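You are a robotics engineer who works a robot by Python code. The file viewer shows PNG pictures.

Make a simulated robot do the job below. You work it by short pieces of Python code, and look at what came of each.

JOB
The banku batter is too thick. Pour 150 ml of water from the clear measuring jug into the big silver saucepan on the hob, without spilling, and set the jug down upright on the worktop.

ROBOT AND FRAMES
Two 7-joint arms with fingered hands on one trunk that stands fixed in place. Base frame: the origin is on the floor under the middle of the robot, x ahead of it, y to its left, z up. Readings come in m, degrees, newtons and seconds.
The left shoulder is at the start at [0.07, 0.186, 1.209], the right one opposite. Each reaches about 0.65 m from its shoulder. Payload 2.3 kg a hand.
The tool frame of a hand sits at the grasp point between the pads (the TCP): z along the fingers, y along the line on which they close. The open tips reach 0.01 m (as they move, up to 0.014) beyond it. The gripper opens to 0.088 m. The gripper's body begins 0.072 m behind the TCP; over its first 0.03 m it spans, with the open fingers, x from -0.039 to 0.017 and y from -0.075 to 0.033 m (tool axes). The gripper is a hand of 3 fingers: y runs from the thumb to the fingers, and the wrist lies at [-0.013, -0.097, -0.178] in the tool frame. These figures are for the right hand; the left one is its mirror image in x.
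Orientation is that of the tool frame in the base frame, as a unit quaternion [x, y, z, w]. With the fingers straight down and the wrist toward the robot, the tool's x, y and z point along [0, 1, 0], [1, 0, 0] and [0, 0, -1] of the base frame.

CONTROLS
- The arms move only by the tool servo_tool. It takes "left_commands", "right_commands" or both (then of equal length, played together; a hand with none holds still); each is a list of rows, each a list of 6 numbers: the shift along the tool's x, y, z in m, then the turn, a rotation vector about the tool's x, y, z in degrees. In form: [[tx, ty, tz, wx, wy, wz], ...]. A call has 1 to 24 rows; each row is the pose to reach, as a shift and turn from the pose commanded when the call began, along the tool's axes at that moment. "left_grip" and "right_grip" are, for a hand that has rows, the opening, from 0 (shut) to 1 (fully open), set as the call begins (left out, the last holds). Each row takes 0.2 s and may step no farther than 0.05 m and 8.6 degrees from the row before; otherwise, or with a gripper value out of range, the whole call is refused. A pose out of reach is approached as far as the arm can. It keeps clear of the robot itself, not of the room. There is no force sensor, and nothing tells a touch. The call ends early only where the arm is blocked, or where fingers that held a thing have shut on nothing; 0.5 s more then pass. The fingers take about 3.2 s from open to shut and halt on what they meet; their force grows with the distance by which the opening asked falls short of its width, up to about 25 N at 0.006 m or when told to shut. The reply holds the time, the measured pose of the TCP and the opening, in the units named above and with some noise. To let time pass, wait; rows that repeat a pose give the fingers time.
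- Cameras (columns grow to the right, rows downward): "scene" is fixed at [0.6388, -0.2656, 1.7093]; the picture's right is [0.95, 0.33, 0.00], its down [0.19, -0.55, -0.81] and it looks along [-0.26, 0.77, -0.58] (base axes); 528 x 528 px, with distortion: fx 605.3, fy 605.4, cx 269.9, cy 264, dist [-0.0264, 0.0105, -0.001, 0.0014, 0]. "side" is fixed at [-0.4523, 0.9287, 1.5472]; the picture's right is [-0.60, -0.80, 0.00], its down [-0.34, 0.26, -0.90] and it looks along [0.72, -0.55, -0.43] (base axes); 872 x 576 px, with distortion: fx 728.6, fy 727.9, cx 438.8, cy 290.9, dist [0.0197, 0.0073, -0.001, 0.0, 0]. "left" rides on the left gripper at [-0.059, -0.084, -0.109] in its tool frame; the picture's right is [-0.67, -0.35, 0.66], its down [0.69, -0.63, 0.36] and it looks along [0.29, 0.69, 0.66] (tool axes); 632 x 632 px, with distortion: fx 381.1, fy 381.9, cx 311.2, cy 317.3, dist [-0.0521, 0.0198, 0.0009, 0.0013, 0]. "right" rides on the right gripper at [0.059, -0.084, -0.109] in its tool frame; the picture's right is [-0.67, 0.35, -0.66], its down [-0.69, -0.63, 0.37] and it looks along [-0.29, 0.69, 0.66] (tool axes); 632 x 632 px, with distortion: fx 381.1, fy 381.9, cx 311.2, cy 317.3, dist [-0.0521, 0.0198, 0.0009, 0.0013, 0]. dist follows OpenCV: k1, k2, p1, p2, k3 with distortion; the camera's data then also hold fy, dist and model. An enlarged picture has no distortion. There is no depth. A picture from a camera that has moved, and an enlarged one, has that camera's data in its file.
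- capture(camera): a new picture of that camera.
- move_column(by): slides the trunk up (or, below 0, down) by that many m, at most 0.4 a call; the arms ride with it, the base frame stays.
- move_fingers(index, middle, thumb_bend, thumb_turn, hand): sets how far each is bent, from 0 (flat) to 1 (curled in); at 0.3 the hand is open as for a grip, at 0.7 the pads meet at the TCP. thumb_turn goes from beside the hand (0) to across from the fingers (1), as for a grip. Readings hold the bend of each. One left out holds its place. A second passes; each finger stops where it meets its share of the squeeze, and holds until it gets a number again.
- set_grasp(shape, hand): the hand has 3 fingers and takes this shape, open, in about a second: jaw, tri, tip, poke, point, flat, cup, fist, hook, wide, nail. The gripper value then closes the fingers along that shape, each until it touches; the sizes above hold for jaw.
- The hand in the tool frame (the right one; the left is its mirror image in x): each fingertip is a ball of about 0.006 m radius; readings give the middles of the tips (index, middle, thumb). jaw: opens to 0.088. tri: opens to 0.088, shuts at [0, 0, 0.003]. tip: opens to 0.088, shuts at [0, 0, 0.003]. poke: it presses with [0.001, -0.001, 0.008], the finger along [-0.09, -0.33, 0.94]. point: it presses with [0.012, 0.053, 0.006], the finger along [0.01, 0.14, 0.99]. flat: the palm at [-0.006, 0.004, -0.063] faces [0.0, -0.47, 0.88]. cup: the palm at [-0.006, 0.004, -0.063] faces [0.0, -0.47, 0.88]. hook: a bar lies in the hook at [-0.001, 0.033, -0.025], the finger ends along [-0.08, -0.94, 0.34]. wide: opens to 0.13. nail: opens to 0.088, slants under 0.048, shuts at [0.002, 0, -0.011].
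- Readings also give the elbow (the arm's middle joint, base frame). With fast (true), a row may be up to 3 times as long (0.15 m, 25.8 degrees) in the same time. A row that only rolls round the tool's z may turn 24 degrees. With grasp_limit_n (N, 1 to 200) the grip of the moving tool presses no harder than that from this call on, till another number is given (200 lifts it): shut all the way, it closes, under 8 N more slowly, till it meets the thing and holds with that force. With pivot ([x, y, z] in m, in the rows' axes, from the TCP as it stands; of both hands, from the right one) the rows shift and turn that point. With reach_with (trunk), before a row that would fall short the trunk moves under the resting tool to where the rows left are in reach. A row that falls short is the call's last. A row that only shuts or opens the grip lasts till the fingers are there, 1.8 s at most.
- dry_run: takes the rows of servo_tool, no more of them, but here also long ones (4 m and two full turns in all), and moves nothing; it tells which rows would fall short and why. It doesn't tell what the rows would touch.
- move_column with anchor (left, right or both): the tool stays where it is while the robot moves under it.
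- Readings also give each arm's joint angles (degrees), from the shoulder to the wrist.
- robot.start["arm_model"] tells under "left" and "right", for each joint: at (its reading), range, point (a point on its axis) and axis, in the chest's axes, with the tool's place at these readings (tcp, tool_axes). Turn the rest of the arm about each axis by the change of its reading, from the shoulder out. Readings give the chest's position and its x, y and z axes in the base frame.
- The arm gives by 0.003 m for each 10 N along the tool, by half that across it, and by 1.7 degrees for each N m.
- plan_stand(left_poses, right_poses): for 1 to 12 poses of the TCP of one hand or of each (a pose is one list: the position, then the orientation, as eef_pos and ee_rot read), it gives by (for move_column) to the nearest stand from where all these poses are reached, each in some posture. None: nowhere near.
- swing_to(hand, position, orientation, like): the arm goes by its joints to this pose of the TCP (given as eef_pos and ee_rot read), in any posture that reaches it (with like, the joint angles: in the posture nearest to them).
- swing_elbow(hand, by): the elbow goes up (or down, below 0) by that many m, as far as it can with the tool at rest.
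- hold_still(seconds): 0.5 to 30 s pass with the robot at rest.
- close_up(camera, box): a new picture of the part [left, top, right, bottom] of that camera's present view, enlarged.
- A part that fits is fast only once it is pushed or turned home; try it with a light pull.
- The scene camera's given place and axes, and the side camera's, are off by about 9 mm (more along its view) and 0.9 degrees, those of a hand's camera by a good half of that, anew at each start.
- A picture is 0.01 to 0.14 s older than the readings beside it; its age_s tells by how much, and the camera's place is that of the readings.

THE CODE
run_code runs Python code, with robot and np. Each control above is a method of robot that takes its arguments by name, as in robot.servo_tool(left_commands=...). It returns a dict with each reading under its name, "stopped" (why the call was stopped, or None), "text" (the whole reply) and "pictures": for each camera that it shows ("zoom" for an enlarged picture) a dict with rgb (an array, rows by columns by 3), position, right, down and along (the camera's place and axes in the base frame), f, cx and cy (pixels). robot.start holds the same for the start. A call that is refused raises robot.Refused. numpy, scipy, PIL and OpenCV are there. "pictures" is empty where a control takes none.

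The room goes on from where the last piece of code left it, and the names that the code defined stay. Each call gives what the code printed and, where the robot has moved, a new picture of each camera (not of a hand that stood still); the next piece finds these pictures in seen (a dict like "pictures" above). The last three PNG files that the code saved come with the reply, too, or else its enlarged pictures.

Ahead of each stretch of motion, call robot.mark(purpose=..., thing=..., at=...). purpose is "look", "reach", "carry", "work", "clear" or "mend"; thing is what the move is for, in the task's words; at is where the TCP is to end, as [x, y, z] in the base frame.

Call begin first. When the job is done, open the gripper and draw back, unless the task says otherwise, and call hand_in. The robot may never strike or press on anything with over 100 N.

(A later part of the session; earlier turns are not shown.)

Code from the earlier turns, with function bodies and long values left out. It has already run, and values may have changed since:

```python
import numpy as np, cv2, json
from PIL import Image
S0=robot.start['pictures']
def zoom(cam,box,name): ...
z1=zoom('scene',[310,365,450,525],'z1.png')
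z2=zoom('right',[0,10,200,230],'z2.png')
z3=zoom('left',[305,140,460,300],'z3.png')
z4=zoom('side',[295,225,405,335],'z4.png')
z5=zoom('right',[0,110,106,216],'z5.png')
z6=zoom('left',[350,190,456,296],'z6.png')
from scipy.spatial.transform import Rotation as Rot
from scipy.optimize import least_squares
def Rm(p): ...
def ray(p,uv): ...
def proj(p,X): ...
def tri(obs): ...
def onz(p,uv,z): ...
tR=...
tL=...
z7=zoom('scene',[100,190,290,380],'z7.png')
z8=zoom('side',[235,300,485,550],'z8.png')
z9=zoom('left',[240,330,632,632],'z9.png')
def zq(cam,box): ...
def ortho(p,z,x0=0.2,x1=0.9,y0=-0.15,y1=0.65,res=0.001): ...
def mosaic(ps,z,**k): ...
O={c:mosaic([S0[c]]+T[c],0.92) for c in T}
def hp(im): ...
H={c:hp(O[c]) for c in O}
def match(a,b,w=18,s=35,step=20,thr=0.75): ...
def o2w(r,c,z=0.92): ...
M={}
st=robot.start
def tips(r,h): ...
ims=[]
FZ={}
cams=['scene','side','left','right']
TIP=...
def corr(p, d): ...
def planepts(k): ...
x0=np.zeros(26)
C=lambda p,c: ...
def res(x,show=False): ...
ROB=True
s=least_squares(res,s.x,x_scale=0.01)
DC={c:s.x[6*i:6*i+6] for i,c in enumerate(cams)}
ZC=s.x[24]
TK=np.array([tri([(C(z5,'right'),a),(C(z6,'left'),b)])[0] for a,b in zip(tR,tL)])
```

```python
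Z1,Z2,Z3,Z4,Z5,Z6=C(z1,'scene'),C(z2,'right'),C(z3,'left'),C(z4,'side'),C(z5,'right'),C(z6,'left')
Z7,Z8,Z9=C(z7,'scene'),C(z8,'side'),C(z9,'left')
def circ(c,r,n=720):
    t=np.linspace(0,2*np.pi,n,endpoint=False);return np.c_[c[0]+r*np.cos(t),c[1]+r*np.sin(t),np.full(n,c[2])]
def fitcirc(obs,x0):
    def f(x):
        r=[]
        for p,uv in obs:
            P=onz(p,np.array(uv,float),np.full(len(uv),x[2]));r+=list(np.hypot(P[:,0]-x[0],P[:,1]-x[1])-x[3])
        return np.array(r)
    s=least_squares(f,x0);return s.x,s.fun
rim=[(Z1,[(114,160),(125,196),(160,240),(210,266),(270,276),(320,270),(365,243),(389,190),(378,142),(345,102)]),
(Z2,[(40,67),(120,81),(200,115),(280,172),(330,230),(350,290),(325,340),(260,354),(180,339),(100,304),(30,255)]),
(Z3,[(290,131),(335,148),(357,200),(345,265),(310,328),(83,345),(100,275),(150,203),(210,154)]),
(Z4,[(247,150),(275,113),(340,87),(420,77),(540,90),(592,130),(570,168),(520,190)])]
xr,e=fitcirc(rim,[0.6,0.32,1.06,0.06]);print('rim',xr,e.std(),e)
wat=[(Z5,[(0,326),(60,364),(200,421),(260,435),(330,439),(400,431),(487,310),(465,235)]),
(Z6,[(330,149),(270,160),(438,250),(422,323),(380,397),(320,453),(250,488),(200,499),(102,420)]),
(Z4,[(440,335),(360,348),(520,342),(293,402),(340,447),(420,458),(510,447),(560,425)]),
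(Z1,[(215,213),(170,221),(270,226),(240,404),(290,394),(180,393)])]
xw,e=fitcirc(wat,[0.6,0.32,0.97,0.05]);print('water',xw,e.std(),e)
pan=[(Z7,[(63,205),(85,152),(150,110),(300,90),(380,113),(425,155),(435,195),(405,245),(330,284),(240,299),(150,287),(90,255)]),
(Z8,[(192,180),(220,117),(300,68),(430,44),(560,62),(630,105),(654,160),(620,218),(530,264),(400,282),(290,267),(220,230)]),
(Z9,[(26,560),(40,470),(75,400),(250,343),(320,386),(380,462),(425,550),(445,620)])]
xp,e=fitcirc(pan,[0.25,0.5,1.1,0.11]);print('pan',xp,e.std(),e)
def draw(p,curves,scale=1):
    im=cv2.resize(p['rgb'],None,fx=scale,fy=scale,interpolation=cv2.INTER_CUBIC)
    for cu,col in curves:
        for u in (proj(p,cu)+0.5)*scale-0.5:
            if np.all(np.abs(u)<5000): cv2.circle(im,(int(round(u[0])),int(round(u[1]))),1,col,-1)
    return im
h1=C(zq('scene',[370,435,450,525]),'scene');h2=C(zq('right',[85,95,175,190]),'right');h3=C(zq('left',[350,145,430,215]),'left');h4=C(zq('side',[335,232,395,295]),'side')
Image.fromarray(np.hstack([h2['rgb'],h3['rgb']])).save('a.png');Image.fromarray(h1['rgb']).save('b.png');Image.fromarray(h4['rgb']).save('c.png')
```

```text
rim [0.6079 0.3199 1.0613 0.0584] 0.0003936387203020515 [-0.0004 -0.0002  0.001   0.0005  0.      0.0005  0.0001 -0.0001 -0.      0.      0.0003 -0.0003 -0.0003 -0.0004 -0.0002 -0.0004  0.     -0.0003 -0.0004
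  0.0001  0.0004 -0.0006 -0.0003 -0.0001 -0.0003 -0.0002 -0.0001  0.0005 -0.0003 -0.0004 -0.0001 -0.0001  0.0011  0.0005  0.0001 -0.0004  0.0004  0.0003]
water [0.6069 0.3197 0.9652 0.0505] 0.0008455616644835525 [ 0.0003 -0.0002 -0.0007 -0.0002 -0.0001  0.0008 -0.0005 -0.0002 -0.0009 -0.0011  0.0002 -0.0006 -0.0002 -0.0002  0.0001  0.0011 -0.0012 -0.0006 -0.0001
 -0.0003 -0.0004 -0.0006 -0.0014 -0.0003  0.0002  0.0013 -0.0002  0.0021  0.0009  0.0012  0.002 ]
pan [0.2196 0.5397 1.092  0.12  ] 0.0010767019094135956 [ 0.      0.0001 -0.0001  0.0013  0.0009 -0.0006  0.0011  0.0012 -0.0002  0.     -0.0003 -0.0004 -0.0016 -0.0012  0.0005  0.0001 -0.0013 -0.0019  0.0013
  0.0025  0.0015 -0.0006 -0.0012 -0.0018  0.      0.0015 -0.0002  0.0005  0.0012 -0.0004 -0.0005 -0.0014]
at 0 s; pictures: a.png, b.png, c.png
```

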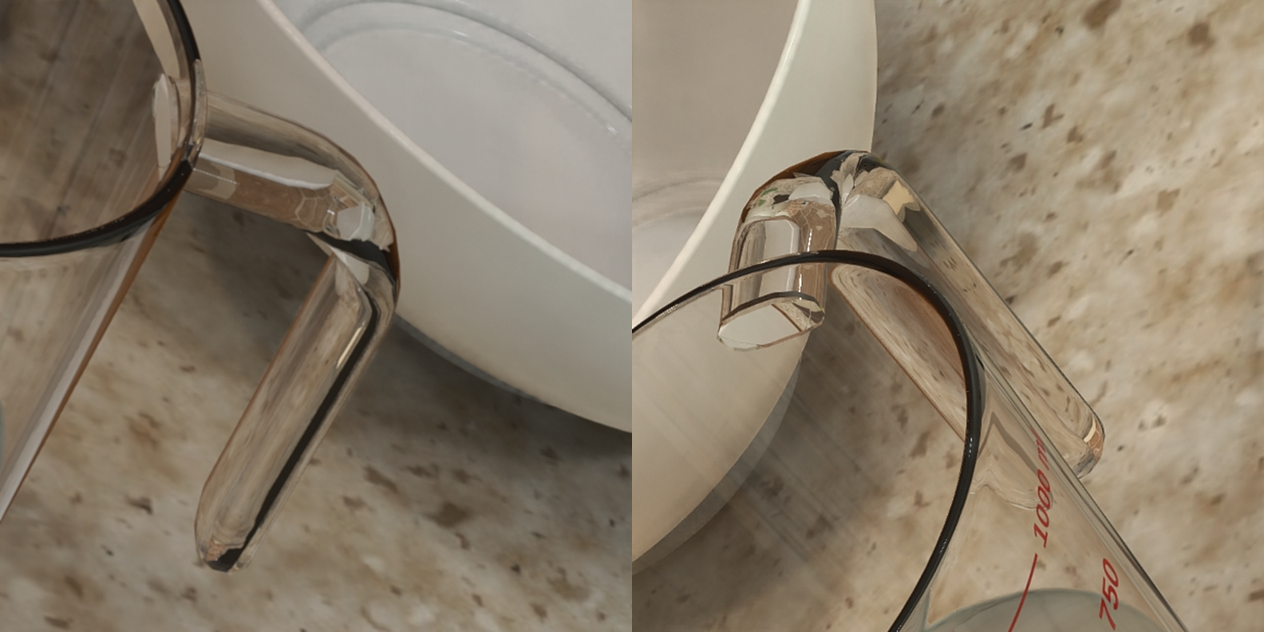

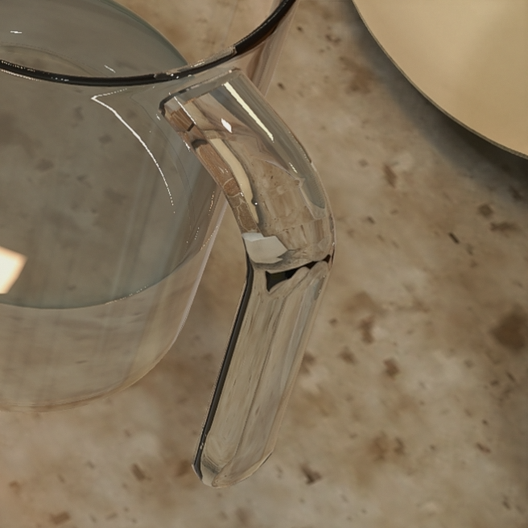

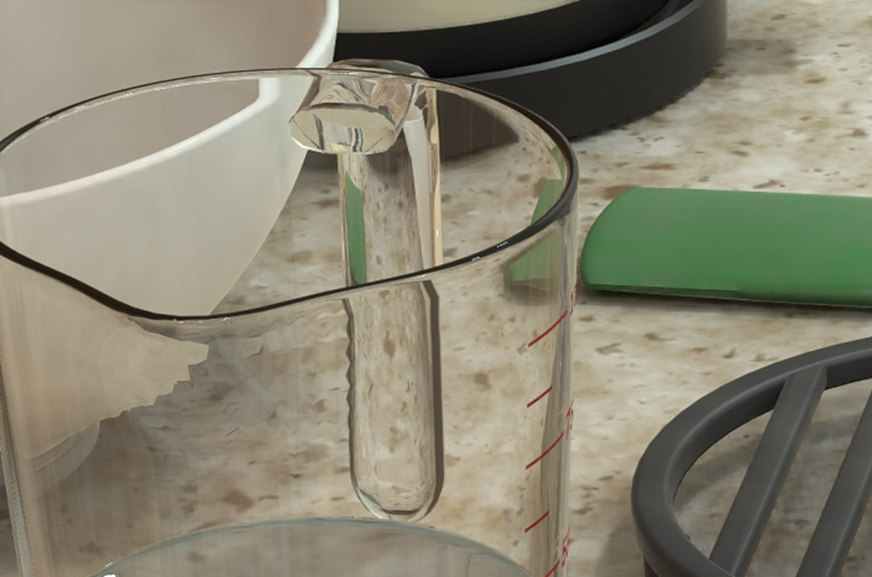

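```python
RL0=Rot.from_quat(st['left_ee_rot']).as_matrix();PL0=np.array(st['left_eef_pos'])
A_,B_=C(FZ['scene','left'],'scene'),C(FZ['side','left'],'side')
for n,a,b in [('iPIP',(324,224),(349,148)),('iDIP',(352,284),(327,228)),('mPIP',(394,195),(252,133)),('mDIP',(403,267),(248,232)),('tMCP',(110,150),(534,152)),('tIP',(99,210),(553,287)),('iMCP',(273,107),(388,15)),('mMCP',(310,84),(312,15))]:
    X,e=tri([(A_,a),(B_,b)]);print(n,(X-PL0)@RL0,e)
J0=np.array([0.6076,0.3198,ZC])
print('tick r',np.hypot(*(TK[:,:2]-J0[:2]).T),np.degrees(np.arctan2(*(TK[:,:2]-J0[:2]).T[::-1])),TK[:,2]-ZC)
print('handle root',*tri([(h1,(200,90)),(h2,(168,125)),(h3,(138,322)),(h4,(343,128))]))
print('handle end',*tri([(h1,(232,470)),(h2,(221,558)),(h3,(432,465)),(h4,(395,510))]))
a=C(zq('scene',[40,40,230,230]),'scene');b=C(zq('side',[390,0,690,200]),'side')
Image.fromarray(a['rgb']).save('a.png');Image.fromarray(b['rgb']).save('b.png')
HA,HB=a,b
```

```text
iPIP [-0.007   0.0371 -0.0303] [0. 0.]
iDIP [-0.0056  0.0441 -0.0102] [0. 0.]
mPIP [ 0.0104  0.0517 -0.0338] [0.0004 0.0004]
mDIP [ 0.01    0.0538 -0.0097] [0.0001 0.0001]
tMCP [-0.0069 -0.0324 -0.0427] [0.0015 0.0015]
tIP [-0.002  -0.0437 -0.0165] [0.0004 0.0004]
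iMCP [-0.005   0.0211 -0.0644] [0.0012 0.0012]
mMCP [ 0.0118  0.0256 -0.0655] [0.0003 0.0003]
tick r [0.0578 0.0574 0.0567 0.0568 0.0563 0.0558 0.055  0.0548 0.0541 0.0537 0.053  0.053  0.0519 0.0519 0.0509 0.0509] [-156.5363 -138.5517 -156.5613 -146.3616 -156.5082 -138.4253 -156.4584 -146.1904 -156.5287 -138.5484 -156.4512 -146.3493 -156.349  -138.4068 -156.4249
 -146.1986] [0.1204 0.1201 0.1073 0.1074 0.0944 0.094  0.0801 0.0801 0.0662 0.0658 0.0513 0.0514 0.0357 0.0358 0.02   0.0199]
handle root [0.6484 0.2803 1.0496] [0.0005 0.0006 0.0004 0.0005]
handle end [0.6755 0.255  0.947 ] [0.001  0.0026 0.0011 0.0012]
at 0 s; pictures: a.png, b.png
```

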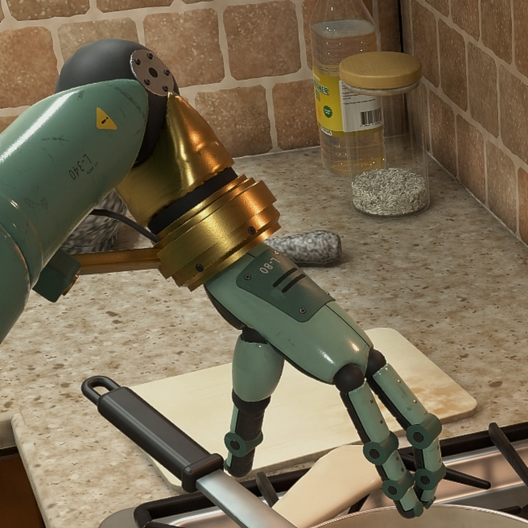

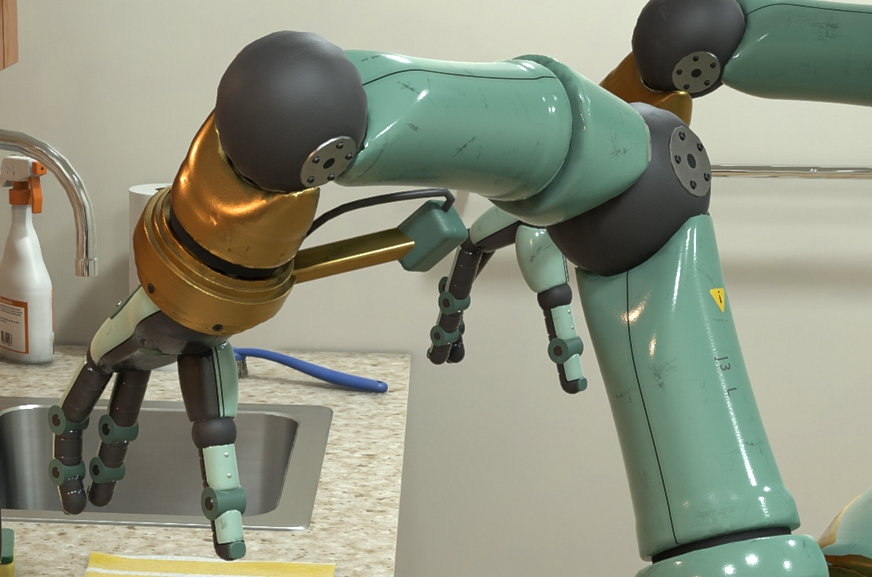

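```python
AM=robot.start['arm_model']['left']
q0=np.array(AM['at']);PT=np.array(AM['point']);AX=np.array(AM['axis']);AX/=np.linalg.norm(AX,axis=1)[:,None];RG=np.array(AM['range'])
def fk(q,chest=(0.0031,0.0033,1.2092)):
    R=np.eye(3);t=np.zeros(3);pts=[]
    for i in range(7):
        pts.append(R@PT[i]+t)
        Ri=Rot.from_rotvec(AX[i]*np.radians(q[i]-q0[i])).as_matrix()
        t=t+R@(PT[i]-Ri@PT[i]);R=R@Ri
    Rc=np.array(st['chest axes']).T
    return Rc@(R@np.array(AM['tcp'])+t)+chest,Rc@R@np.array(AM['tool_axes']).T,np.array(pts)@Rc.T+chest
print(fk(q0))
for e in (2,10,15,20,25,30,40,50,60,90,120,144):
    q=q0.copy();q[3]=e;P=fk(q)[2];print(e,np.linalg.norm(P[5]-P[1]))
def RU(psi,pitch=0):
    z=np.array([np.cos(np.radians(psi)),np.sin(np.radians(psi)),0]);x=np.array([0,0,1.]);return np.c_[x,np.cross(z,x),z]
HD=np.array([0.6755,0.2545,1.02])
for psi in (55,60,65,70):
    for hb in ((0.033,-0.025),(0.022,-0.036),(0.01,-0.048)):
        R=RU(psi);p=HD-R@np.array([0,*hb]);w=p+R@np.array([0.013,-0.097,-0.178])
        r=robot.plan_stand(left_poses=[list(p)+list(Rot.from_matrix(R).as_quat())])
        print(psi,hb,p,round(np.hypot(w[0]-0.0693,w[1]-0.1867),4),r['text'][:150])
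# handle profile in the jug's mid plane
ph=np.radians(135.7);U=np.array([np.cos(ph),np.sin(ph),0])
def plane_img(p,o,a,b,ra,rb,res=0.00025):
    A,B=np.meshgrid(np.arange(*ra,res),np.arange(rb[1],rb[0],-res))
    uv=proj(p,o+A.reshape(-1,1)*a+B.reshape(-1,1)*b).astype(np.float32)
    im=cv2.remap(p['rgb'],uv[:,0].reshape(A.shape),uv[:,1].reshape(A.shape),cv2.INTER_LINEAR)
    for g in np.arange(np.ceil(ra[0]*100),ra[1]*100):
        c=int(round((g/100-ra[0])/res));im[::4,min(c,im.shape[1]-1)]=(0,255,255);cv2.putText(im,str(int(g)),(c+2,12),0,0.4,(255,255,0))
    for g in np.arange(np.ceil(rb[0]*100),rb[1]*100):
        c=int(round((rb[1]-g/100)/res));im[min(c,im.shape[0]-1),::4]=(0,255,255);cv2.putText(im,str(int(g)),(2,c-2),0,0.4,(255,255,0))
    return im
Image.fromarray(plane_img(Z2,J0,-U,np.array([0,0,1.]),(-0.02,0.13),(-0.01,0.16))).save('a.png')
bowl=[(C(S0['right'],'right'),[(97,45),(130,15),(190,37),(235,88),(249,125),(220,152),(170,138),(115,88)]),(C(S0['left'],'left'),[(274,197),(290,152),(325,115),(360,106),(373,130),(305,219)]),(C(S0['side'],'side'),[(232,241),(255,223),(305,215),(345,222),(354,233),(285,258),(250,254)])]
xb,e=fitcirc(bowl,[0.85,0.3,1.0,0.11]);print('bowl',xb,e.std())
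triv=[(C(S0['right'],'right'),[(94,255),(110,224),(150,215),(195,237),(218,280),(200,318),(160,327),(115,303)]),(C(S0['left'],'left'),[(436,172),(455,130),(500,100),(545,99),(561,125),(535,170),(480,198)]),(C(S0['side'],'side'),[(387,286),(430,266),(475,286),(430,304)])]
xt,e=fitcirc(triv,[0.62,0.12,0.94,0.09]);print('trivet',xt,e.std())
```

```text
(array([0.2564, 0.3713, 1.2842]), array([[-0.0007,  1.    ,  0.0023],
       [ 1.    ,  0.0007,  0.0011],
       [ 0.0011,  0.0023, -1.    ]]), array([[0.0692, 0.133 , 1.2089],
       [0.0692, 0.1867, 1.2089],
       [0.1009, 0.1771, 1.269 ],
       [0.1731, 0.1772, 1.4139],
       [0.1757, 0.2423, 1.4431],
       [0.1591, 0.3837, 1.4618],
       [0.1923, 0.3838, 1.418 ]]))
2 0.4407754449973392
10 0.4423792033608201
15 0.4422888751593494
20 0.44135794326498423
25 0.4395881878524241
30 0.4369829937999328
40 0.42928781337939187
50 0.4183312723005925
60 0.40419723259432466
90 0.343930124032859
120 0.2603326196789745
144 0.18053960061661722
55 (0.033, -0.025) [0.6628 0.2939 1.02  ] 0.4123 by: -0.2
55 (0.022, -0.036) [0.6781 0.2966 1.02  ] 0.4277 by: None
55 (0.01, -0.048) [0.6948 0.2996 1.02  ] 0.4446 by: None
60 (0.033, -0.025) [0.6594 0.2927 1.02  ] 0.4171 by: -0.2
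60 (0.022, -0.036) [0.6744 0.2967 1.02  ] 0.4322 by: None
60 (0.01, -0.048) [0.6908 0.3011 1.02  ] 0.4486 by: None
65 (0.033, -0.025) [0.6562 0.2911 1.02  ] 0.424 by: None
65 (0.022, -0.036) [0.6708 0.2964 1.02  ] 0.4385 by: None
65 (0.01, -0.048) [0.6867 0.3022 1.02  ] 0.4543 by: None
70 (0.033, -0.025) [0.653  0.2893 1.02  ] 0.4329 by: None
70 (0.022, -0.036) [0.6671 0.2959 1.02  ] 0.4465 by: None
70 (0.01, -0.048) [0.6825 0.303  1.02  ] 0.4615 by: None
bowl [0.8487 0.3049 1.0175 0.124 ] 0.0032022410867747616
trivet [0.6255 0.1215 0.9367 0.0885] 0.0016497209658126114
at 0 s; pictures: scene, side, a.png
```

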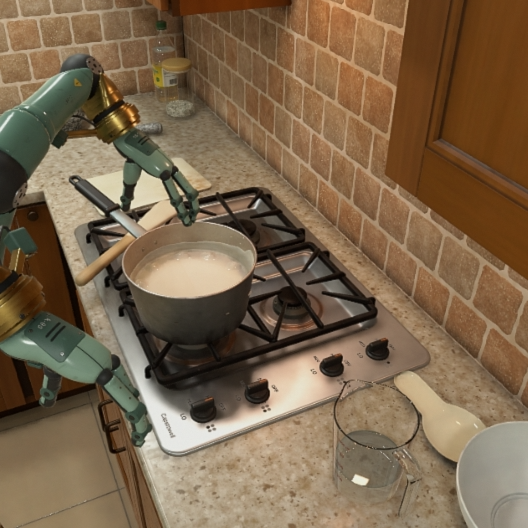

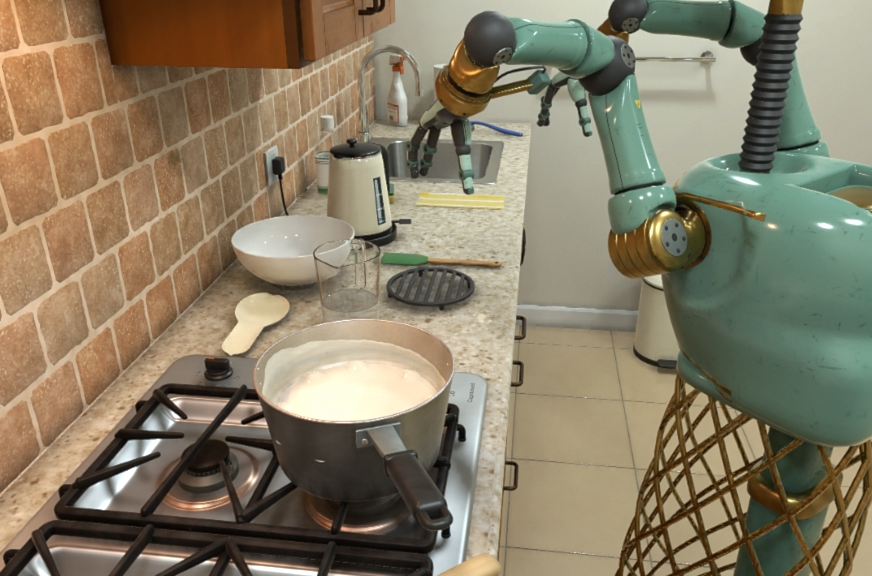

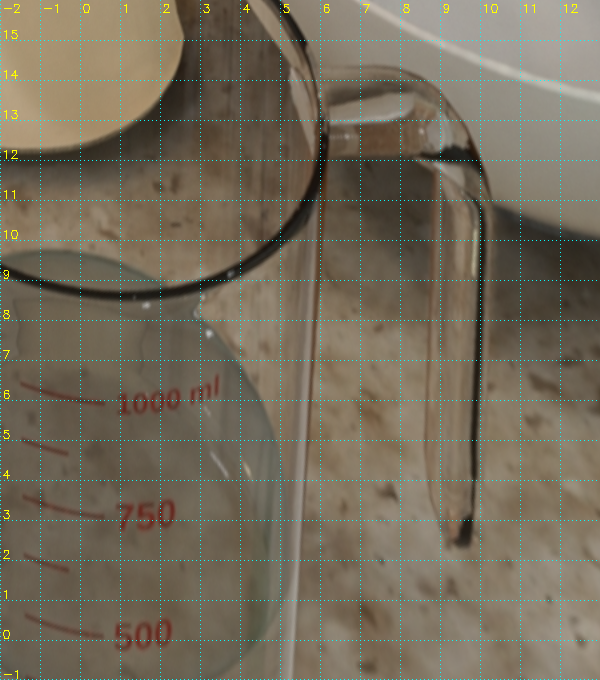

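```python
robot.mark(purpose='reach',thing='clear measuring jug',at=[0.665,0.293,1.02])
r=robot.set_grasp(shape='hook',hand='left');print(r['text']);last=r
a=C(zq('scene',[95,115,215,235]),'scene');b=C(zq('side',[385,95,525,190]),'side');c=C(zq('left',[0,180,420,600]),'left')
Image.fromarray(a['rgb']).save('a.png');Image.fromarray(b['rgb']).save('b.png');Image.fromarray(c['rgb']).save('c.png')
KA,KB,KC=a,b,c
```

```text
t: 1.6
left_eef_pos: [0.2606, 0.3722, 1.2827]
left_ee_rot: [0.707, 0.707, -0.001, 0.0]
left_gripper_width: 0.04
left_shape: hook
left_bend: [0.58, 0.51, 0.73, 0.15]
left_fingertips: [[-0.0072, 0.0281, -0.0129], [0.0078, 0.0323, -0.0086], [-0.0417, 0.041, -0.0343]]
left_joint angles: [152.2, -8.1, -99.4, 94.5, -116.2, 99.9, 89.2]
left_elbow: [0.1753, 0.1758, 1.4115]
right_eef_pos: [0.3781, 0.031, 1.2834]
right_ee_rot: [0.707, 0.707, -0.001, 0.001]
right_gripper_width: 0.0878
right_shape: jaw
right_bend: [0.3, 0.3, 0.3, 0.97]
right_fingertips: [[0.0054, 0.0493, 0.002], [-0.0094, 0.0497, 0.0033], [-0.0003, -0.05, 0.0014]]
right_joint angles: [162.0, -3.7, 56.7, 71.6, -43.7, -73.9, 57.7]
right_elbow: [0.1524, -0.1522, 1.4204]
trunk travel left (down, up): [-0.767, 0.073]
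chest position: [0.0031, 0.0032, 1.2092]
chest axes: [[1.0, 0.0, -0.0031], [0.0, 1.0, -0.0021], [0.0031, 0.0021, 1.0]]
at 2 s; pictures: scene, left, side, a.png, b.png, c.png
```

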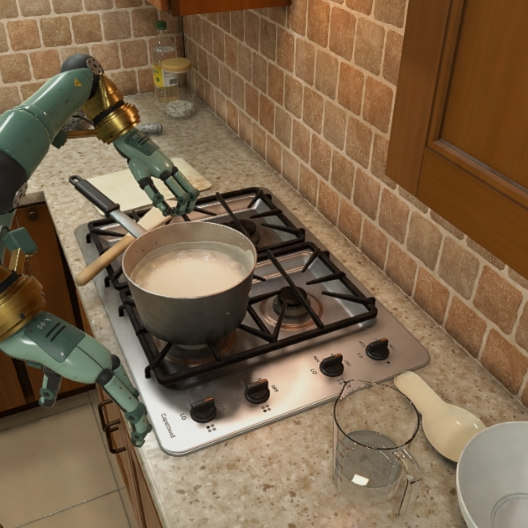

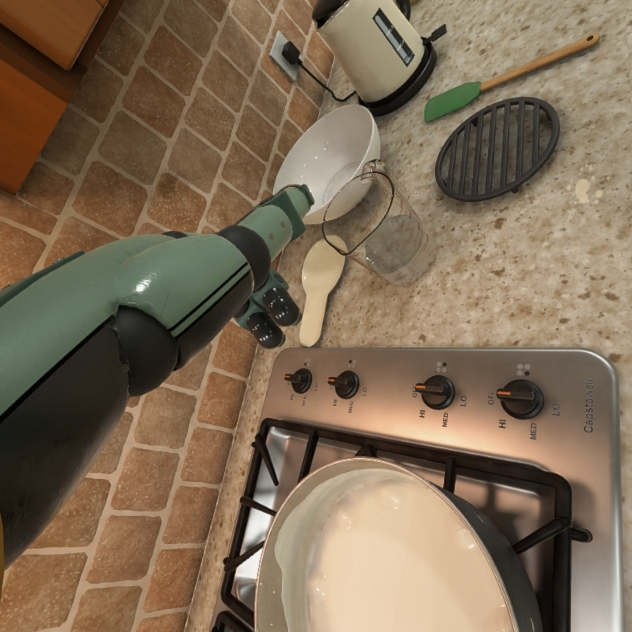

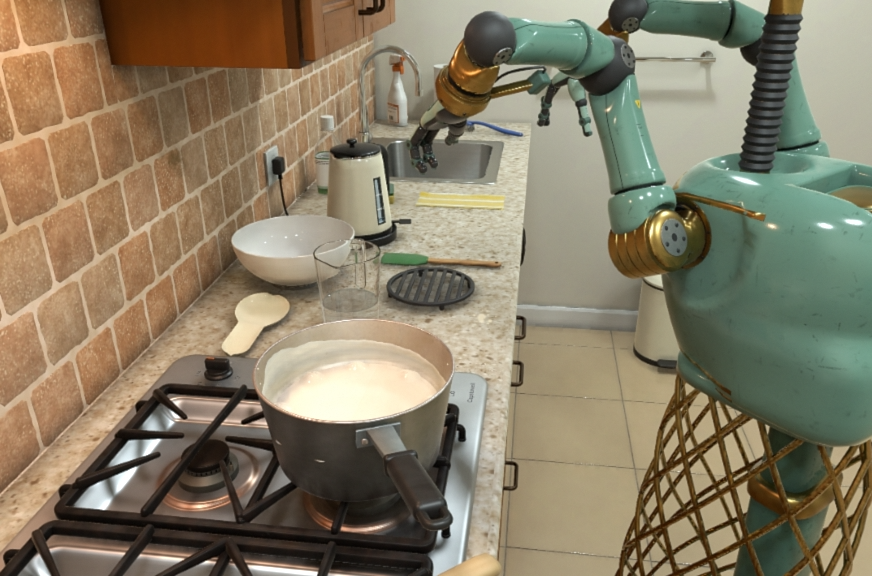

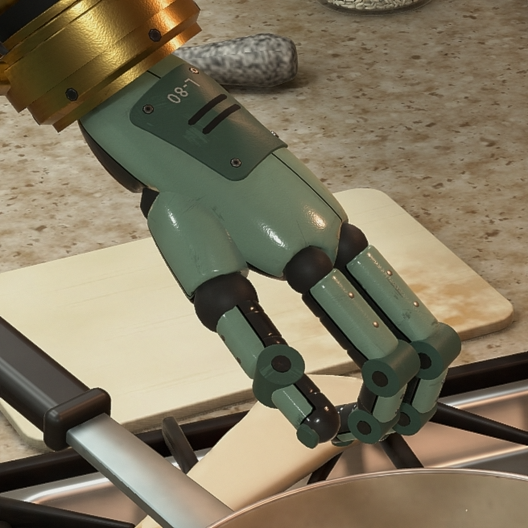

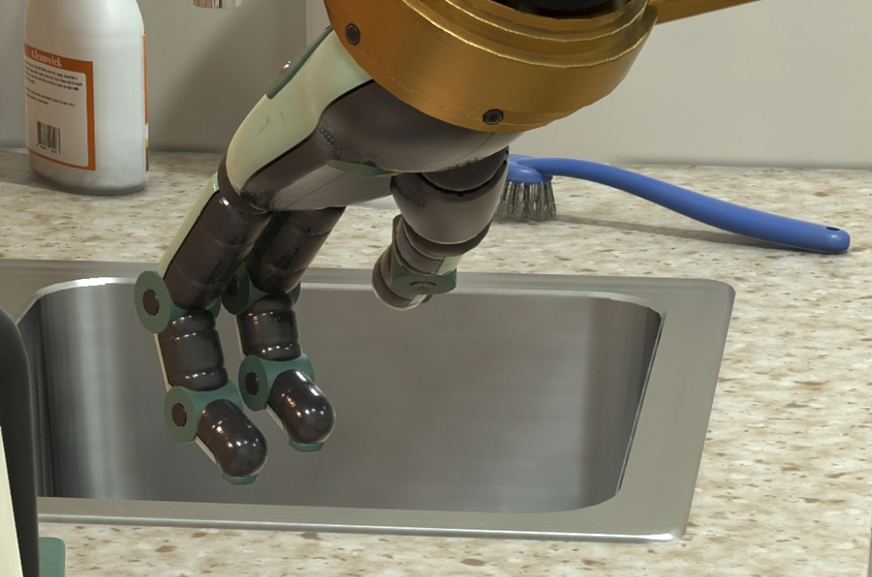

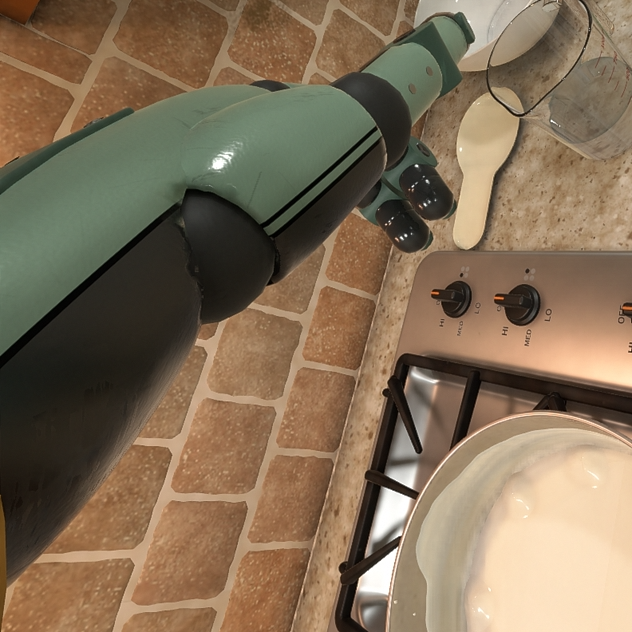

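```python
def pose(r,h='left'): return np.array(r[h+'_eef_pos']),Rot.from_quat(r[h+'_ee_rot']).as_matrix()
P1,R1=pose(last)
HK={}
for n,ob in [('iPIP',[(KA,(392,367)),(KB,(260,288))]),('iDIP',[(KA,(372,419)),(KB,(276,380))]),('mPIP',[(KA,(433,350)),(KB,(182,300))]),('mDIP',[(KA,(412,412)),(KB,(203,411))]),
 ('tMCP',[(KA,(224,299)),(KC,(361,122))]),('tIP',[(KA,(276,375)),(KB,(423,272)),(KC,(428,62))]),('tCMC',[(KB,(463,148)),(KC,(212,258))]),('mMCP',[(KA,(340,248)),(KB,(248,182))])]:
    X,e=tri(ob);HK[n]=(X-P1)@R1;print(n,HK[n],e)
def row(P,R,p,Rt): return list((p-P)@R)+list(np.degrees(Rot.from_matrix(R.T@Rt).as_rotvec()))
WR=np.array([0.013,-0.097,-0.178])
for d in (0.42,0.428,0.434,0.438,0.441,0.45):
    R=RU(55);w=np.array([0.0693+d,0.1867,1.209]);p=w-R@WR
    r=robot.dry_run(left_commands=[row(P1,R1,p,R)]);print(d,r['text'][:600]);
print(r.keys())
```

```text
iPIP [-0.0078  0.0481 -0.0377] [0.0008 0.0008]
iDIP [-0.0077  0.0409 -0.0187] [0.0004 0.0004]
mPIP [ 0.0084  0.0541 -0.0365] [0.0008 0.0008]
mDIP [ 0.0081  0.0464 -0.0136] [0. 0.]
tMCP [-0.0249  0.0032 -0.0608] [0.0003 0.0003]
tIP [-0.0358  0.0254 -0.0435] [0.0018 0.0026 0.0019]
tCMC [-0.0063 -0.0231 -0.0792] [0.0003 0.0003]
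mMCP [ 0.0105  0.0249 -0.0659] [0.0007 0.0007]
0.42 left hand would fall short: row 1 (row 1: the arm would meet the robot's body; short by 0.36 m and 79.0 degrees; another posture of the arm reaches the last pose; with reach_with the robot looks for a place from which the rows are in reach)
left fingertips at the last pose, as now bent (base frame): [[0.686, 0.25, 1.19], [0.692, 0.252, 1.206], [0.684, 0.225, 1.155]]
0.428 left hand would fall short: row 1 (row 1: the arm would meet the robot's body; short by 0.354 m and 76.0 degrees; another posture of the arm reaches the last pose; with reach_with the robot looks for a place from which the rows are in reach)
left fingertips at the last pose, as now bent (base frame): [[0.694, 0.25, 1.19], [0.7, 0.252, 1.206], [0.692, 0.225, 1.155]]
0.434 left hand would fall short: row 1 (row 1: the arm would meet the robot's body; short by 0.358 m and 76.0 degrees; another posture of the arm reaches the last pose; with reach_with the robot looks for a place from which the rows are in reach)
left fingertips at the last pose, as now bent (base frame): [[0.7, 0.25, 1.19], [0.706, 0.252, 1.206], [0.698, 0.225, 1.155]]
0.438 left hand would fall short: row 1 (row 1: the arm would meet the robot's body; short by 0.361 m and 76.0 degrees; another posture of the arm reaches the last pose; with reach_with the robot looks for a place from which the rows are in reach)
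left fingertips at the last pose, as now bent (base frame): [[0.704, 0.25, 1.19], [0.71, 0.252, 1.206], [0.702, 0.225, 1.155]]
0.441 left hand would fall short: row 1 (row 1: the arm would meet the robot's body; short by 0.367 m and 77.0 degrees; another posture of the arm reaches the last pose; with reach_with the robot looks for a place from which the rows are in reach)
left fingertips at the last pose, as now bent (base frame): [[0.707, 0.25, 1.19], [0.713, 0.252, 1.206], [0.705, 0.225, 1.155]]
0.45 left hand would fall short: row 1 (row 1: the arm would meet the robot's body; short by 0.373 m and 77.0 degrees; no clear posture reaches the last pose from here; with reach_with the robot looks for a place from which the rows are in reach)
left fingertips at the last pose, as now bent (base frame): [[0.716, 0.25, 1.19], [0.722, 0.252, 1.206], [0.714, 0.225, 1.155]]
dict_keys(['stopped', 'text', 'left hand would fall short', 'left fingertips at the last pose, as now bent (base frame)', 'pictures'])
at 2 s; pictures: scene, side
```

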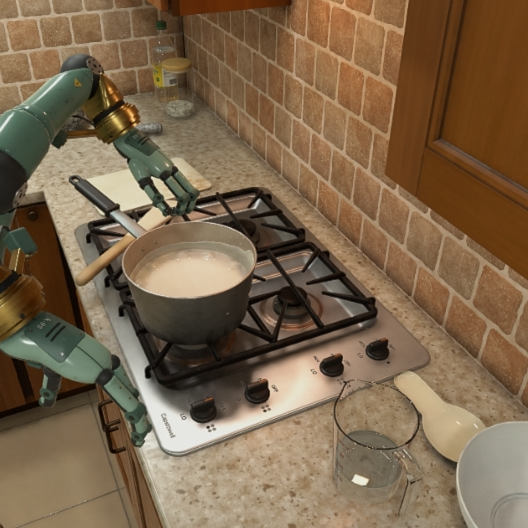

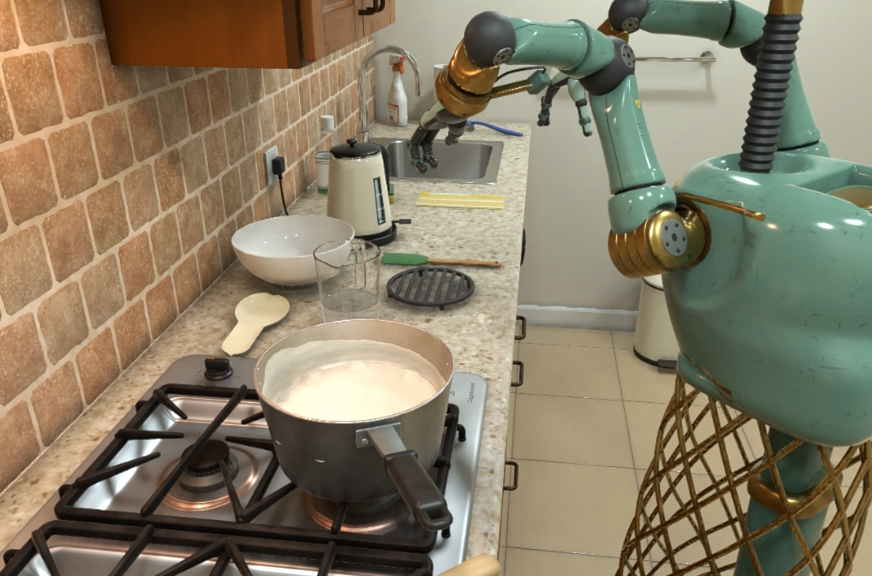

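```python
HAX=np.array([0,0.606,0.7955]);HAX/=np.linalg.norm(HAX)
def RG_(psi,rho): return RU(psi)@Rot.from_rotvec(-np.radians(rho)*HAX).as_matrix()
Rg=RG_(58,19);print(Rg)
HK.update(iMCP=np.array([-0.005,0.0211,-0.0644]),iT=np.array(last['left_fingertips'][0]),mT=np.array(last['left_fingertips'][1]),tT=np.array(last['left_fingertips'][2]))
CAPS=[('iMCP','iPIP',.007),('iPIP','iDIP',.0065),('iDIP','iT',.006),('mMCP','mPIP',.0075),('mPIP','mDIP',.0065),('mDIP','mT',.006),('tCMC','tMCP',.011),('tMCP','tIP',.008),('tIP','tT',.007)]
V=np.array([-U[1],U[0],0]);W=np.array([0,0,1.])
HC=J0-0.0945*U
t=np.linspace(0,2*np.pi,40,endpoint=False);se=lambda c:np.sign(c)*np.abs(c)**0.75
HPTS=np.vstack([HC+np.outer(0.0063*se(np.cos(t)),U)+np.outer(0.0102*se(np.sin(t)),V)+h*W for h in np.arange(0.03,0.125,0.002)]+
 [J0-rr*U+0.132*W+np.outer(0.0063*se(np.cos(t)),W)+np.outer(0.0102*se(np.sin(t)),V) for rr in np.arange(0.06,0.09,0.003)])
def segd(P,a,b):
    s=np.clip((P-a)@(b-a)/((b-a)@(b-a)),0,1);return np.linalg.norm(P-a-np.outer(s,b-a),axis=1)
Rout=lambda h:0.0496+0.0665*h
e1=np.array([1.,0,0]);e2=np.cross(HAX,e1)
FL=np.vstack([WR+s*HAX+rr*(np.outer(np.cos(t),e1)+np.outer(np.sin(t),e2)) for s,rr in((0.088,0.034),(0.07,0.034))])
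CAM=np.array([-0.059,-0.084,-0.109])-0.008*np.array([0.29,0.69,0.66])
def clear(p,R):
    L=(HPTS-p)@R;d={a+b:round(1000*(segd(L,HK[a],HK[b]).min()-r),1) for a,b,r in CAPS}
    F=FL@R.T+p-J0;d['flange']=round(1000*(np.hypot(F[:,0],F[:,1])-Rout(F[:,2])).min(),1)
    c=R@CAM+p-J0;d['cam']=round(1000*(np.hypot(c[0],c[1])-Rout(c[2])-0.02),1);d['camz']=round(1000*(c[2]-0.02),1)
    w=p+R@WR;d['reach']=round(np.hypot(w[0]-0.0693,w[1]-0.1867),4);d['wz']=round(w[2],3)
    return {k:float(v) for k,v in d.items()}
GP=HC+0.102*W
for yz in [(0.008,0.02),(0.008,-0.01),(0.009,-0.02),(0.012,-0.028),(0.018,-0.032),(0.024,-0.0325),(0.027,-0.032)]:
    p=GP-Rg@np.array([0,*yz]);print(yz,p,clear(p,Rg))
Image.fromarray(np.hstack([draw(HA,[(FL@RL0.T+PL0,(255,0,0)),(CAM@RL0.T+PL0,(255,0,0))]),draw(HB,[(FL@RL0.T+PL0,(255,0,0)),(CAM@RL0.T+PL0,(255,0,0))])[:528]])).save('a.png')
def ik(p,R,qi,chest,w=0.0003,qref=None):
    qref=qi if qref is None else qref
    def f(q):
        a,B,_=fk(q,chest);return np.r_[(a-p)*10,Rot.from_matrix(B.T@R).as_rotvec()*2,w*np.radians(q-qref)*10]
    s=least_squares(f,np.clip(qi,RG[:,0]+.1,RG[:,1]-.1),bounds=(RG[:,0],RG[:,1]));return s.x,np.linalg.norm(s.fun[:6])
ch=np.array([0.0031,0.0033,1.04])
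p=GP-Rg@np.array([0,0.008,0.02])
for j3 in (-140,-110,-90,-60,-30,0):
    for sg in (1,-1):
        q,e=ik(p,Rg,np.array([90,15,j3,50,-60*sg,30*sg,0.]),ch);print(j3,q.round(0),round(e,4),fk(q,ch)[2][3])
print('pan handle end',*tri([(C(S0['scene'],'scene'),(73,179)),(C(S0['side'],'side'),(436,524))]))
```

```text
[[-0.1151  0.8327  0.5416]
 [ 0.3045 -0.4894  0.8172]
 [ 0.9455  0.259  -0.1973]]
(0.008, 0.02) [0.6577 0.2414 1.0214] {'iMCPiPIP': 53.3, 'iPIPiDIP': 35.6, 'iDIPiT': 23.9, 'mMCPmPIP': 51.0, 'mPIPmDIP': 31.3, 'mDIPmT': 18.6, 'tCMCtMCP': 63.0, 'tMCPtIP': 55.3, 'tIPtT': 56.1, 'flange': 66.0, 'cam': 94.1, 'camz': 25.3, 'reach': 0.4117, 'wz': 1.044}
(0.008, -0.01) [0.674  0.2659 1.0155] {'iMCPiPIP': 32.3, 'iPIPiDIP': 22.0, 'iDIPiT': 9.3, 'mMCPmPIP': 30.0, 'mPIPmDIP': 21.8, 'mDIPmT': 8.7, 'tCMCtMCP': 33.6, 'tMCPtIP': 29.6, 'tIPtT': 30.8, 'flange': 37.1, 'cam': 65.2, 'camz': 19.3, 'reach': 0.4263, 'wz': 1.038}
(0.009, -0.02) [0.6786 0.2745 1.0133] {'iMCPiPIP': 24.7, 'iPIPiDIP': 19.7, 'iDIPiT': 7.8, 'mMCPmPIP': 22.4, 'mPIPmDIP': 21.1, 'mDIPmT': 9.9, 'tCMCtMCP': 23.9, 'tMCPtIP': 20.9, 'tIPtT': 23.0, 'flange': 27.5, 'cam': 55.6, 'camz': 17.1, 'reach': 0.4306, 'wz': 1.036}
(0.012, -0.028) [0.6804 0.2826 1.0109] {'iMCPiPIP': 17.2, 'iPIPiDIP': 17.2, 'iDIPiT': 7.4, 'mMCPmPIP': 15.0, 'mPIPmDIP': 20.4, 'mDIPmT': 12.0, 'tCMCtMCP': 16.2, 'tMCPtIP': 12.9, 'tIPtT': 15.9, 'flange': 19.7, 'cam': 47.8, 'camz': 14.8, 'reach': 0.4324, 'wz': 1.033}
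(0.018, -0.032) [0.6776 0.2888 1.0086] {'iMCPiPIP': 10.6, 'iPIPiDIP': 12.4, 'iDIPiT': 5.3, 'mMCPmPIP': 8.4, 'mPIPmDIP': 16.0, 'mDIPmT': 11.6, 'tCMCtMCP': 13.4, 'tMCPtIP': 6.7, 'tIPtT': 9.1, 'flange': 15.8, 'cam': 44.0, 'camz': 12.4, 'reach': 0.4297, 'wz': 1.031}
(0.024, -0.0325) [0.6728 0.2921 1.0069] {'iMCPiPIP': 6.3, 'iPIPiDIP': 7.0, 'iDIPiT': 2.7, 'mMCPmPIP': 4.1, 'mPIPmDIP': 10.6, 'mDIPmT': 9.8, 'tCMCtMCP': 14.9, 'tMCPtIP': 3.4, 'tIPtT': 4.6, 'flange': 15.8, 'cam': 43.8, 'camz': 10.8, 'reach': 0.425, 'wz': 1.029}
(0.027, -0.032) [0.6701 0.2932 1.0063] {'iMCPiPIP': 4.8, 'iPIPiDIP': 4.1, 'iDIPiT': 1.1, 'mMCPmPIP': 2.4, 'mPIPmDIP': 7.7, 'mDIPmT': 8.3, 'tCMCtMCP': 16.7, 'tMCPtIP': 2.3, 'tIPtT': 3.3, 'flange': 16.6, 'cam': 44.5, 'camz': 10.1, 'reach': 0.4223, 'wz': 1.029}
-140 [  70.  -23. -141.   55.  -64.   22.  124.] 0.0001 [0.2788 0.1106 0.9834]
-140 [  69.  -21. -147.   55.  118.  -24.  -53.] 0.0001 [0.2795 0.1166 0.9783]
-110 [  70.  -23. -141.   55.  -64.   22.  124.] 0.0001 [0.2788 0.1106 0.9834]
-110 [  70.  -23. -141.   55.  116.  -22.  -56.] 0.0001 [0.2789 0.1107 0.9835]
-90 [ 111.  -23.  -39.   55. -115.  -20.   93.] 0.0001 [0.2778 0.1106 1.0998]
-90 [111. -23. -39.  55.  65.  20. -87.] 0.0 [0.2778 0.1106 1.0998]
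-60 [111. -23. -39.  55.  65.  20. -87.] 0.0001 [0.2778 0.1106 1.0998]
-60 [111. -23. -39.  55.  65.  20. -87.] 0.0 [0.2778 0.1106 1.0998]
-30 [114. -18. -25.  55.  60.  26. -95.] 0.0001 [0.2791 0.1257 1.1113]
-30 [111. -23. -39.  55.  65.  20. -87.] 0.0 [0.2778 0.1106 1.0998]
0 [ 117.   -7.   -2.   55.   49.   36. -108.] 0.0001 [0.2822 0.1592 1.122 ]
0 [111. -23. -39.  55.  65.  20. -87.] 0.0 [0.2778 0.1106 1.0998]
pan handle end [-0.0954  0.6533  1.1357] [0.0015 0.0015]
at 2 s; pictures: a.png
```

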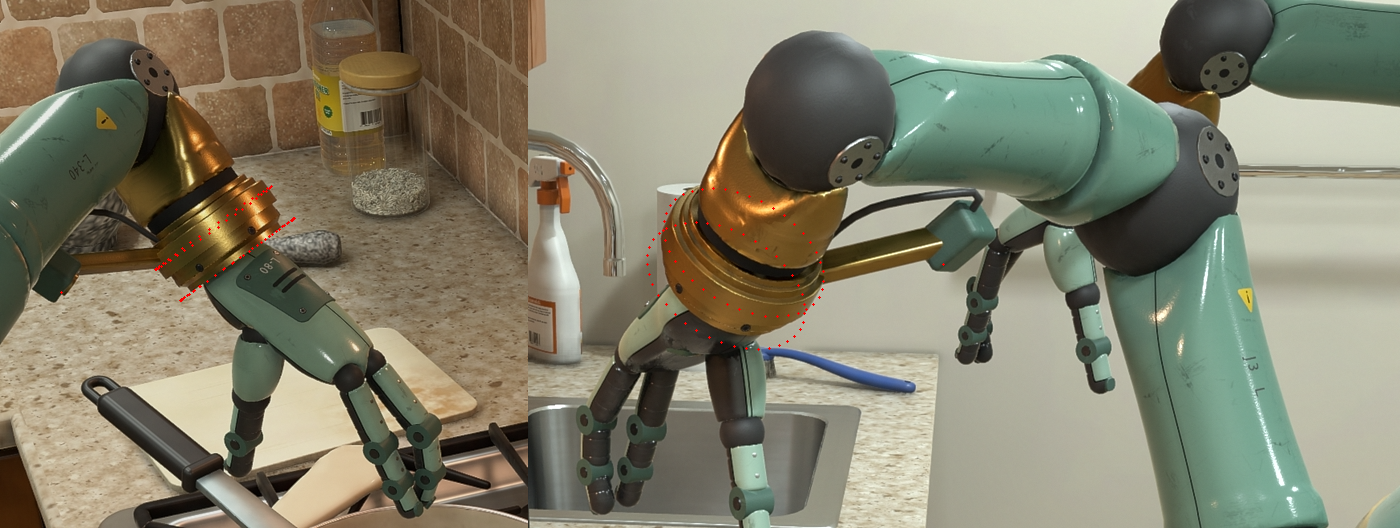

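```python
FL=np.vstack([WR+s*HAX+rr*(np.outer(np.cos(t),e1)+np.outer(np.sin(t),e2)) for s,rr in((0.082,0.031),(0.065,0.033))])
GP=HC+0.105*W
Rg=RG_(57,19)
ppre=GP-Rg@np.array([0,0.008,0.03])
DZ=0.17
ch0=np.array(last['chest position'])
qpre,e=ik(ppre+[0,0,DZ],Rg,np.array([120,2,15,60,-140,-40,65.]),ch0);print(ppre,qpre,e)
for s_ in np.linspace(0,1,11):
    q=q0+(qpre-q0)*s_;a,B,P=fk(q);print(round(s_,1),a,P[3],P[5])
print('cabinet corner',*tri([(C(S0['scene'],'scene'),(386,173)),(C(S0['side'],'side'),(111,65))]),*tri([(C(S0['left'],'left'),(18,192)),(C(S0['side'],'side'),(111,65))]))
# pour postures
def Rjug(phi,th):
    u=np.array([np.cos(np.radians(phi)),np.sin(np.radians(phi)),0]);v=np.cross(W,u)
    return Rot.from_rotvec(np.radians(th)*v).as_matrix()@np.c_[u,v,W]
RJ0=Rjug(128,0);Rrel=RJ0.T@Rg;prel=np.array([-0.0945,0,0.105])-Rrel@np.array([0,0.012,-0.044])
LIP=np.array([0.071,0,0.144]);PAN=xp[:3]
for cz in (1.04,1.15,1.21):
  for phi in (150,170):
    q=qpre.copy();print('chest',cz,'phi',phi)
    u=Rjug(phi,0)[:,0]
    for th,back,z in ((0,0.2,1.14),(30,0.11,1.15),(55,0.055,1.135),(70,0.055,1.125)):
        RJ=Rjug(phi,th);lip=np.r_[PAN[:2],z]-back*u;pj=lip-RJ@LIP
        q,e=ik(pj+RJ@prel,RJ@Rrel,q,np.array([0.0031,0.0033,cz]));P=fk(q,np.array([0.0031,0.0033,cz]))[2];print(th,q.round(0),round(e,4),P[3],P[5],'cam',pj+RJ@(prel+Rrel@CAM))
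```

```text
[0.652  0.2336 1.0264] [ 119.0874    0.362    13.881    59.3799 -140.1273  -42.8873   63.9095] 4.774705694480059e-07
0.0 [0.2564 0.3713 1.2842] [0.1731 0.1772 1.4139] [0.1591 0.3837 1.4618]
0.1 [0.2939 0.4005 1.253 ] [0.1887 0.1809 1.4053] [0.2185 0.3882 1.441 ]
0.2 [0.3383 0.4213 1.2249] [0.2036 0.1837 1.3955] [0.2743 0.3832 1.4136]
0.3 [0.3897 0.4304 1.1998] [0.2175 0.1856 1.3847] [0.3244 0.3691 1.3819]
0.4 [0.4457 0.4254 1.1782] [0.2302 0.1867 1.3732] [0.3673 0.347  1.3481]
0.5 [0.5023 0.4056 1.1614] [0.2417 0.187  1.361 ] [0.4023 0.3182 1.3148]
0.6 [0.5546 0.3731 1.1515] [0.2519 0.1868 1.3487] [0.4291 0.2845 1.2841]
0.7 [0.598  0.3328 1.1504] [0.2608 0.186  1.3362] [0.4484 0.248  1.2581]
0.8 [0.6294 0.2915 1.1589] [0.2684 0.185  1.324 ] [0.461  0.2108 1.2381]
0.9 [0.6474 0.2565 1.1754] [0.2748 0.1838 1.3121] [0.4683 0.1751 1.2248]
1.0 [0.652  0.2337 1.1964] [0.2801 0.1827 1.3006] [0.4719 0.1428 1.2184]
cabinet corner [0.5565 0.6331 1.3509] [0.0712 0.0712] [0.7903 0.6105 1.3846] [0.0007 0.0007]
chest 1.04 phi 150
0 [ 146.   13.   -1.   89. -135.  -51.   65.] 0.0 [0.2138 0.2391 1.2108] [0.4012 0.2492 1.1112] cam [0.4378 0.2909 1.0306]
30 [ 170.   16.  -14.  104. -146.  -49.   96.] 0.0 [0.1293 0.2533 1.2515] [0.3238 0.2939 1.1763] cam [0.394  0.3161 1.1119]
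55 [ 170.   -6.  -44.  110. -164.  -37.  159.] 0.0538 [0.1253 0.1787 1.2626] [0.264  0.3278 1.2022] cam [0.3479 0.3427 1.1651]
70 [ 170.   -7.  -49.  109. -161.  -37.  172.] 0.1103 [0.124  0.1765 1.2628] [0.2536 0.3367 1.2108] cam [0.3366 0.3493 1.1941]
chest 1.04 phi 170
0 [ 105.   21.   20.   12. -112.  -45.   14.] 0.0552 [0.284  0.2604 1.0761] [0.4825 0.3286 1.1095] cam [0.5097 0.3805 1.0306]
30 [ 114.   22.   24.    2. -112.  -49.   25.] 0.3813 [0.2752 0.2633 1.1074] [0.4473 0.3481 1.1989] cam [0.46   0.3893 1.1119]
55 [ 124.   25.   26.    2. -117.  -54.   41.] 0.7262 [0.2562 0.2737 1.1416] [0.4049 0.3691 1.2596] cam [0.4076 0.3985 1.1651]
70 [ 128.   26.   31.    2. -125.  -57.   55.] 0.7933 [0.2488 0.2755 1.1527] [0.3892 0.3748 1.2774] cam [0.3947 0.4008 1.1941]
chest 1.15 phi 150
0 [ 128.   16.    1.   92. -147.  -64.   82.] 0.0 [0.2572 0.2476 1.2674] [0.4012 0.2493 1.1112] cam [0.4378 0.2909 1.0306]
30 [ 157.   31.   -7.  114. -162.  -74.  103.] 0.0 [0.1672 0.3074 1.3192] [0.3238 0.2939 1.1763] cam [0.394  0.3161 1.1119]
55 [ 154.   -2.  -43.  125. -164.  -65.  172.] 0.0512 [0.184  0.1966 1.3488] [0.2631 0.3274 1.2012] cam [0.3479 0.3427 1.1651]
70 [ 166.    7.  -41.  126. -164.  -69.  172.] 0.0682 [0.1417 0.2308 1.3635] [0.2473 0.336  1.2121] cam [0.3366 0.3493 1.1941]
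chest 1.15 phi 170
0 [  91.   21.   19.   12. -120.  -46.   34.] 0.0237 [0.2861 0.2606 1.1299] [0.4865 0.3288 1.1114] cam [0.5097 0.3805 1.0306]
30 [  96.   22.   24.    2. -123.  -53.   49.] 0.5716 [0.2859 0.2638 1.1502] [0.4775 0.3493 1.1836] cam [0.46   0.3893 1.1119]
55 [ 102.   26.   34.    2. -137.  -63.   69.] 1.017 [0.2801 0.2749 1.1755] [0.46   0.3752 1.2275] cam [0.4076 0.3985 1.1651]
70 [ 104.   27.   51.    2. -156.  -67.   83.] 1.1151 [0.2776 0.2764 1.1876] [0.452  0.3848 1.2421] cam [0.3947 0.4008 1.1941]
chest 1.21 phi 150
0 [ 116.   16.    2.   87. -149.  -69.   87.] 0.0 [0.2781 0.2476 1.2843] [0.4012 0.2493 1.1112] cam [0.4378 0.2909 1.0306]
30 [ 143.   28.   -9.  114. -164.  -82.  116.] 0.0 [0.209  0.2974 1.355 ] [0.3238 0.294  1.1763] cam [0.394  0.3161 1.1119]
55 [ 146.    8.  -39.  127. -164.  -81.  172.] 0.0074 [0.211  0.2333 1.3847] [0.2588 0.3312 1.2023] cam [0.3479 0.3427 1.1651]
70 [ 157.   18.  -36.  129. -164.  -85.  172.] 0.089 [0.1707 0.269  1.399 ] [0.2494 0.3341 1.2127] cam [0.3366 0.3493 1.1941]
chest 1.21 phi 170
0 [  83.   19.    6.   12. -113.  -45.   46.] 0.0964 [0.2813 0.2605 1.16  ] [0.4772 0.3287 1.114 ] cam [0.5097 0.3805 1.0306]
30 [  85.   22.    6.    2. -111.  -55.   63.] 0.567 [0.2798 0.2694 1.1684] [0.4767 0.3493 1.167 ] cam [0.46   0.3893 1.1119]
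55 [  88.   26.    3.    2. -113.  -67.   88.] 1.0455 [0.2747 0.2854 1.179 ] [0.4655 0.3785 1.1875] cam [0.4076 0.3985 1.1651]
70 [  89.   28.    7.    2. -119.  -72.  103.] 1.1549 [0.2727 0.2906 1.1833] [0.4595 0.3911 1.1956] cam [0.3947 0.4008 1.1941]
at 2 s; pictures: none, as the robot has not moved
```

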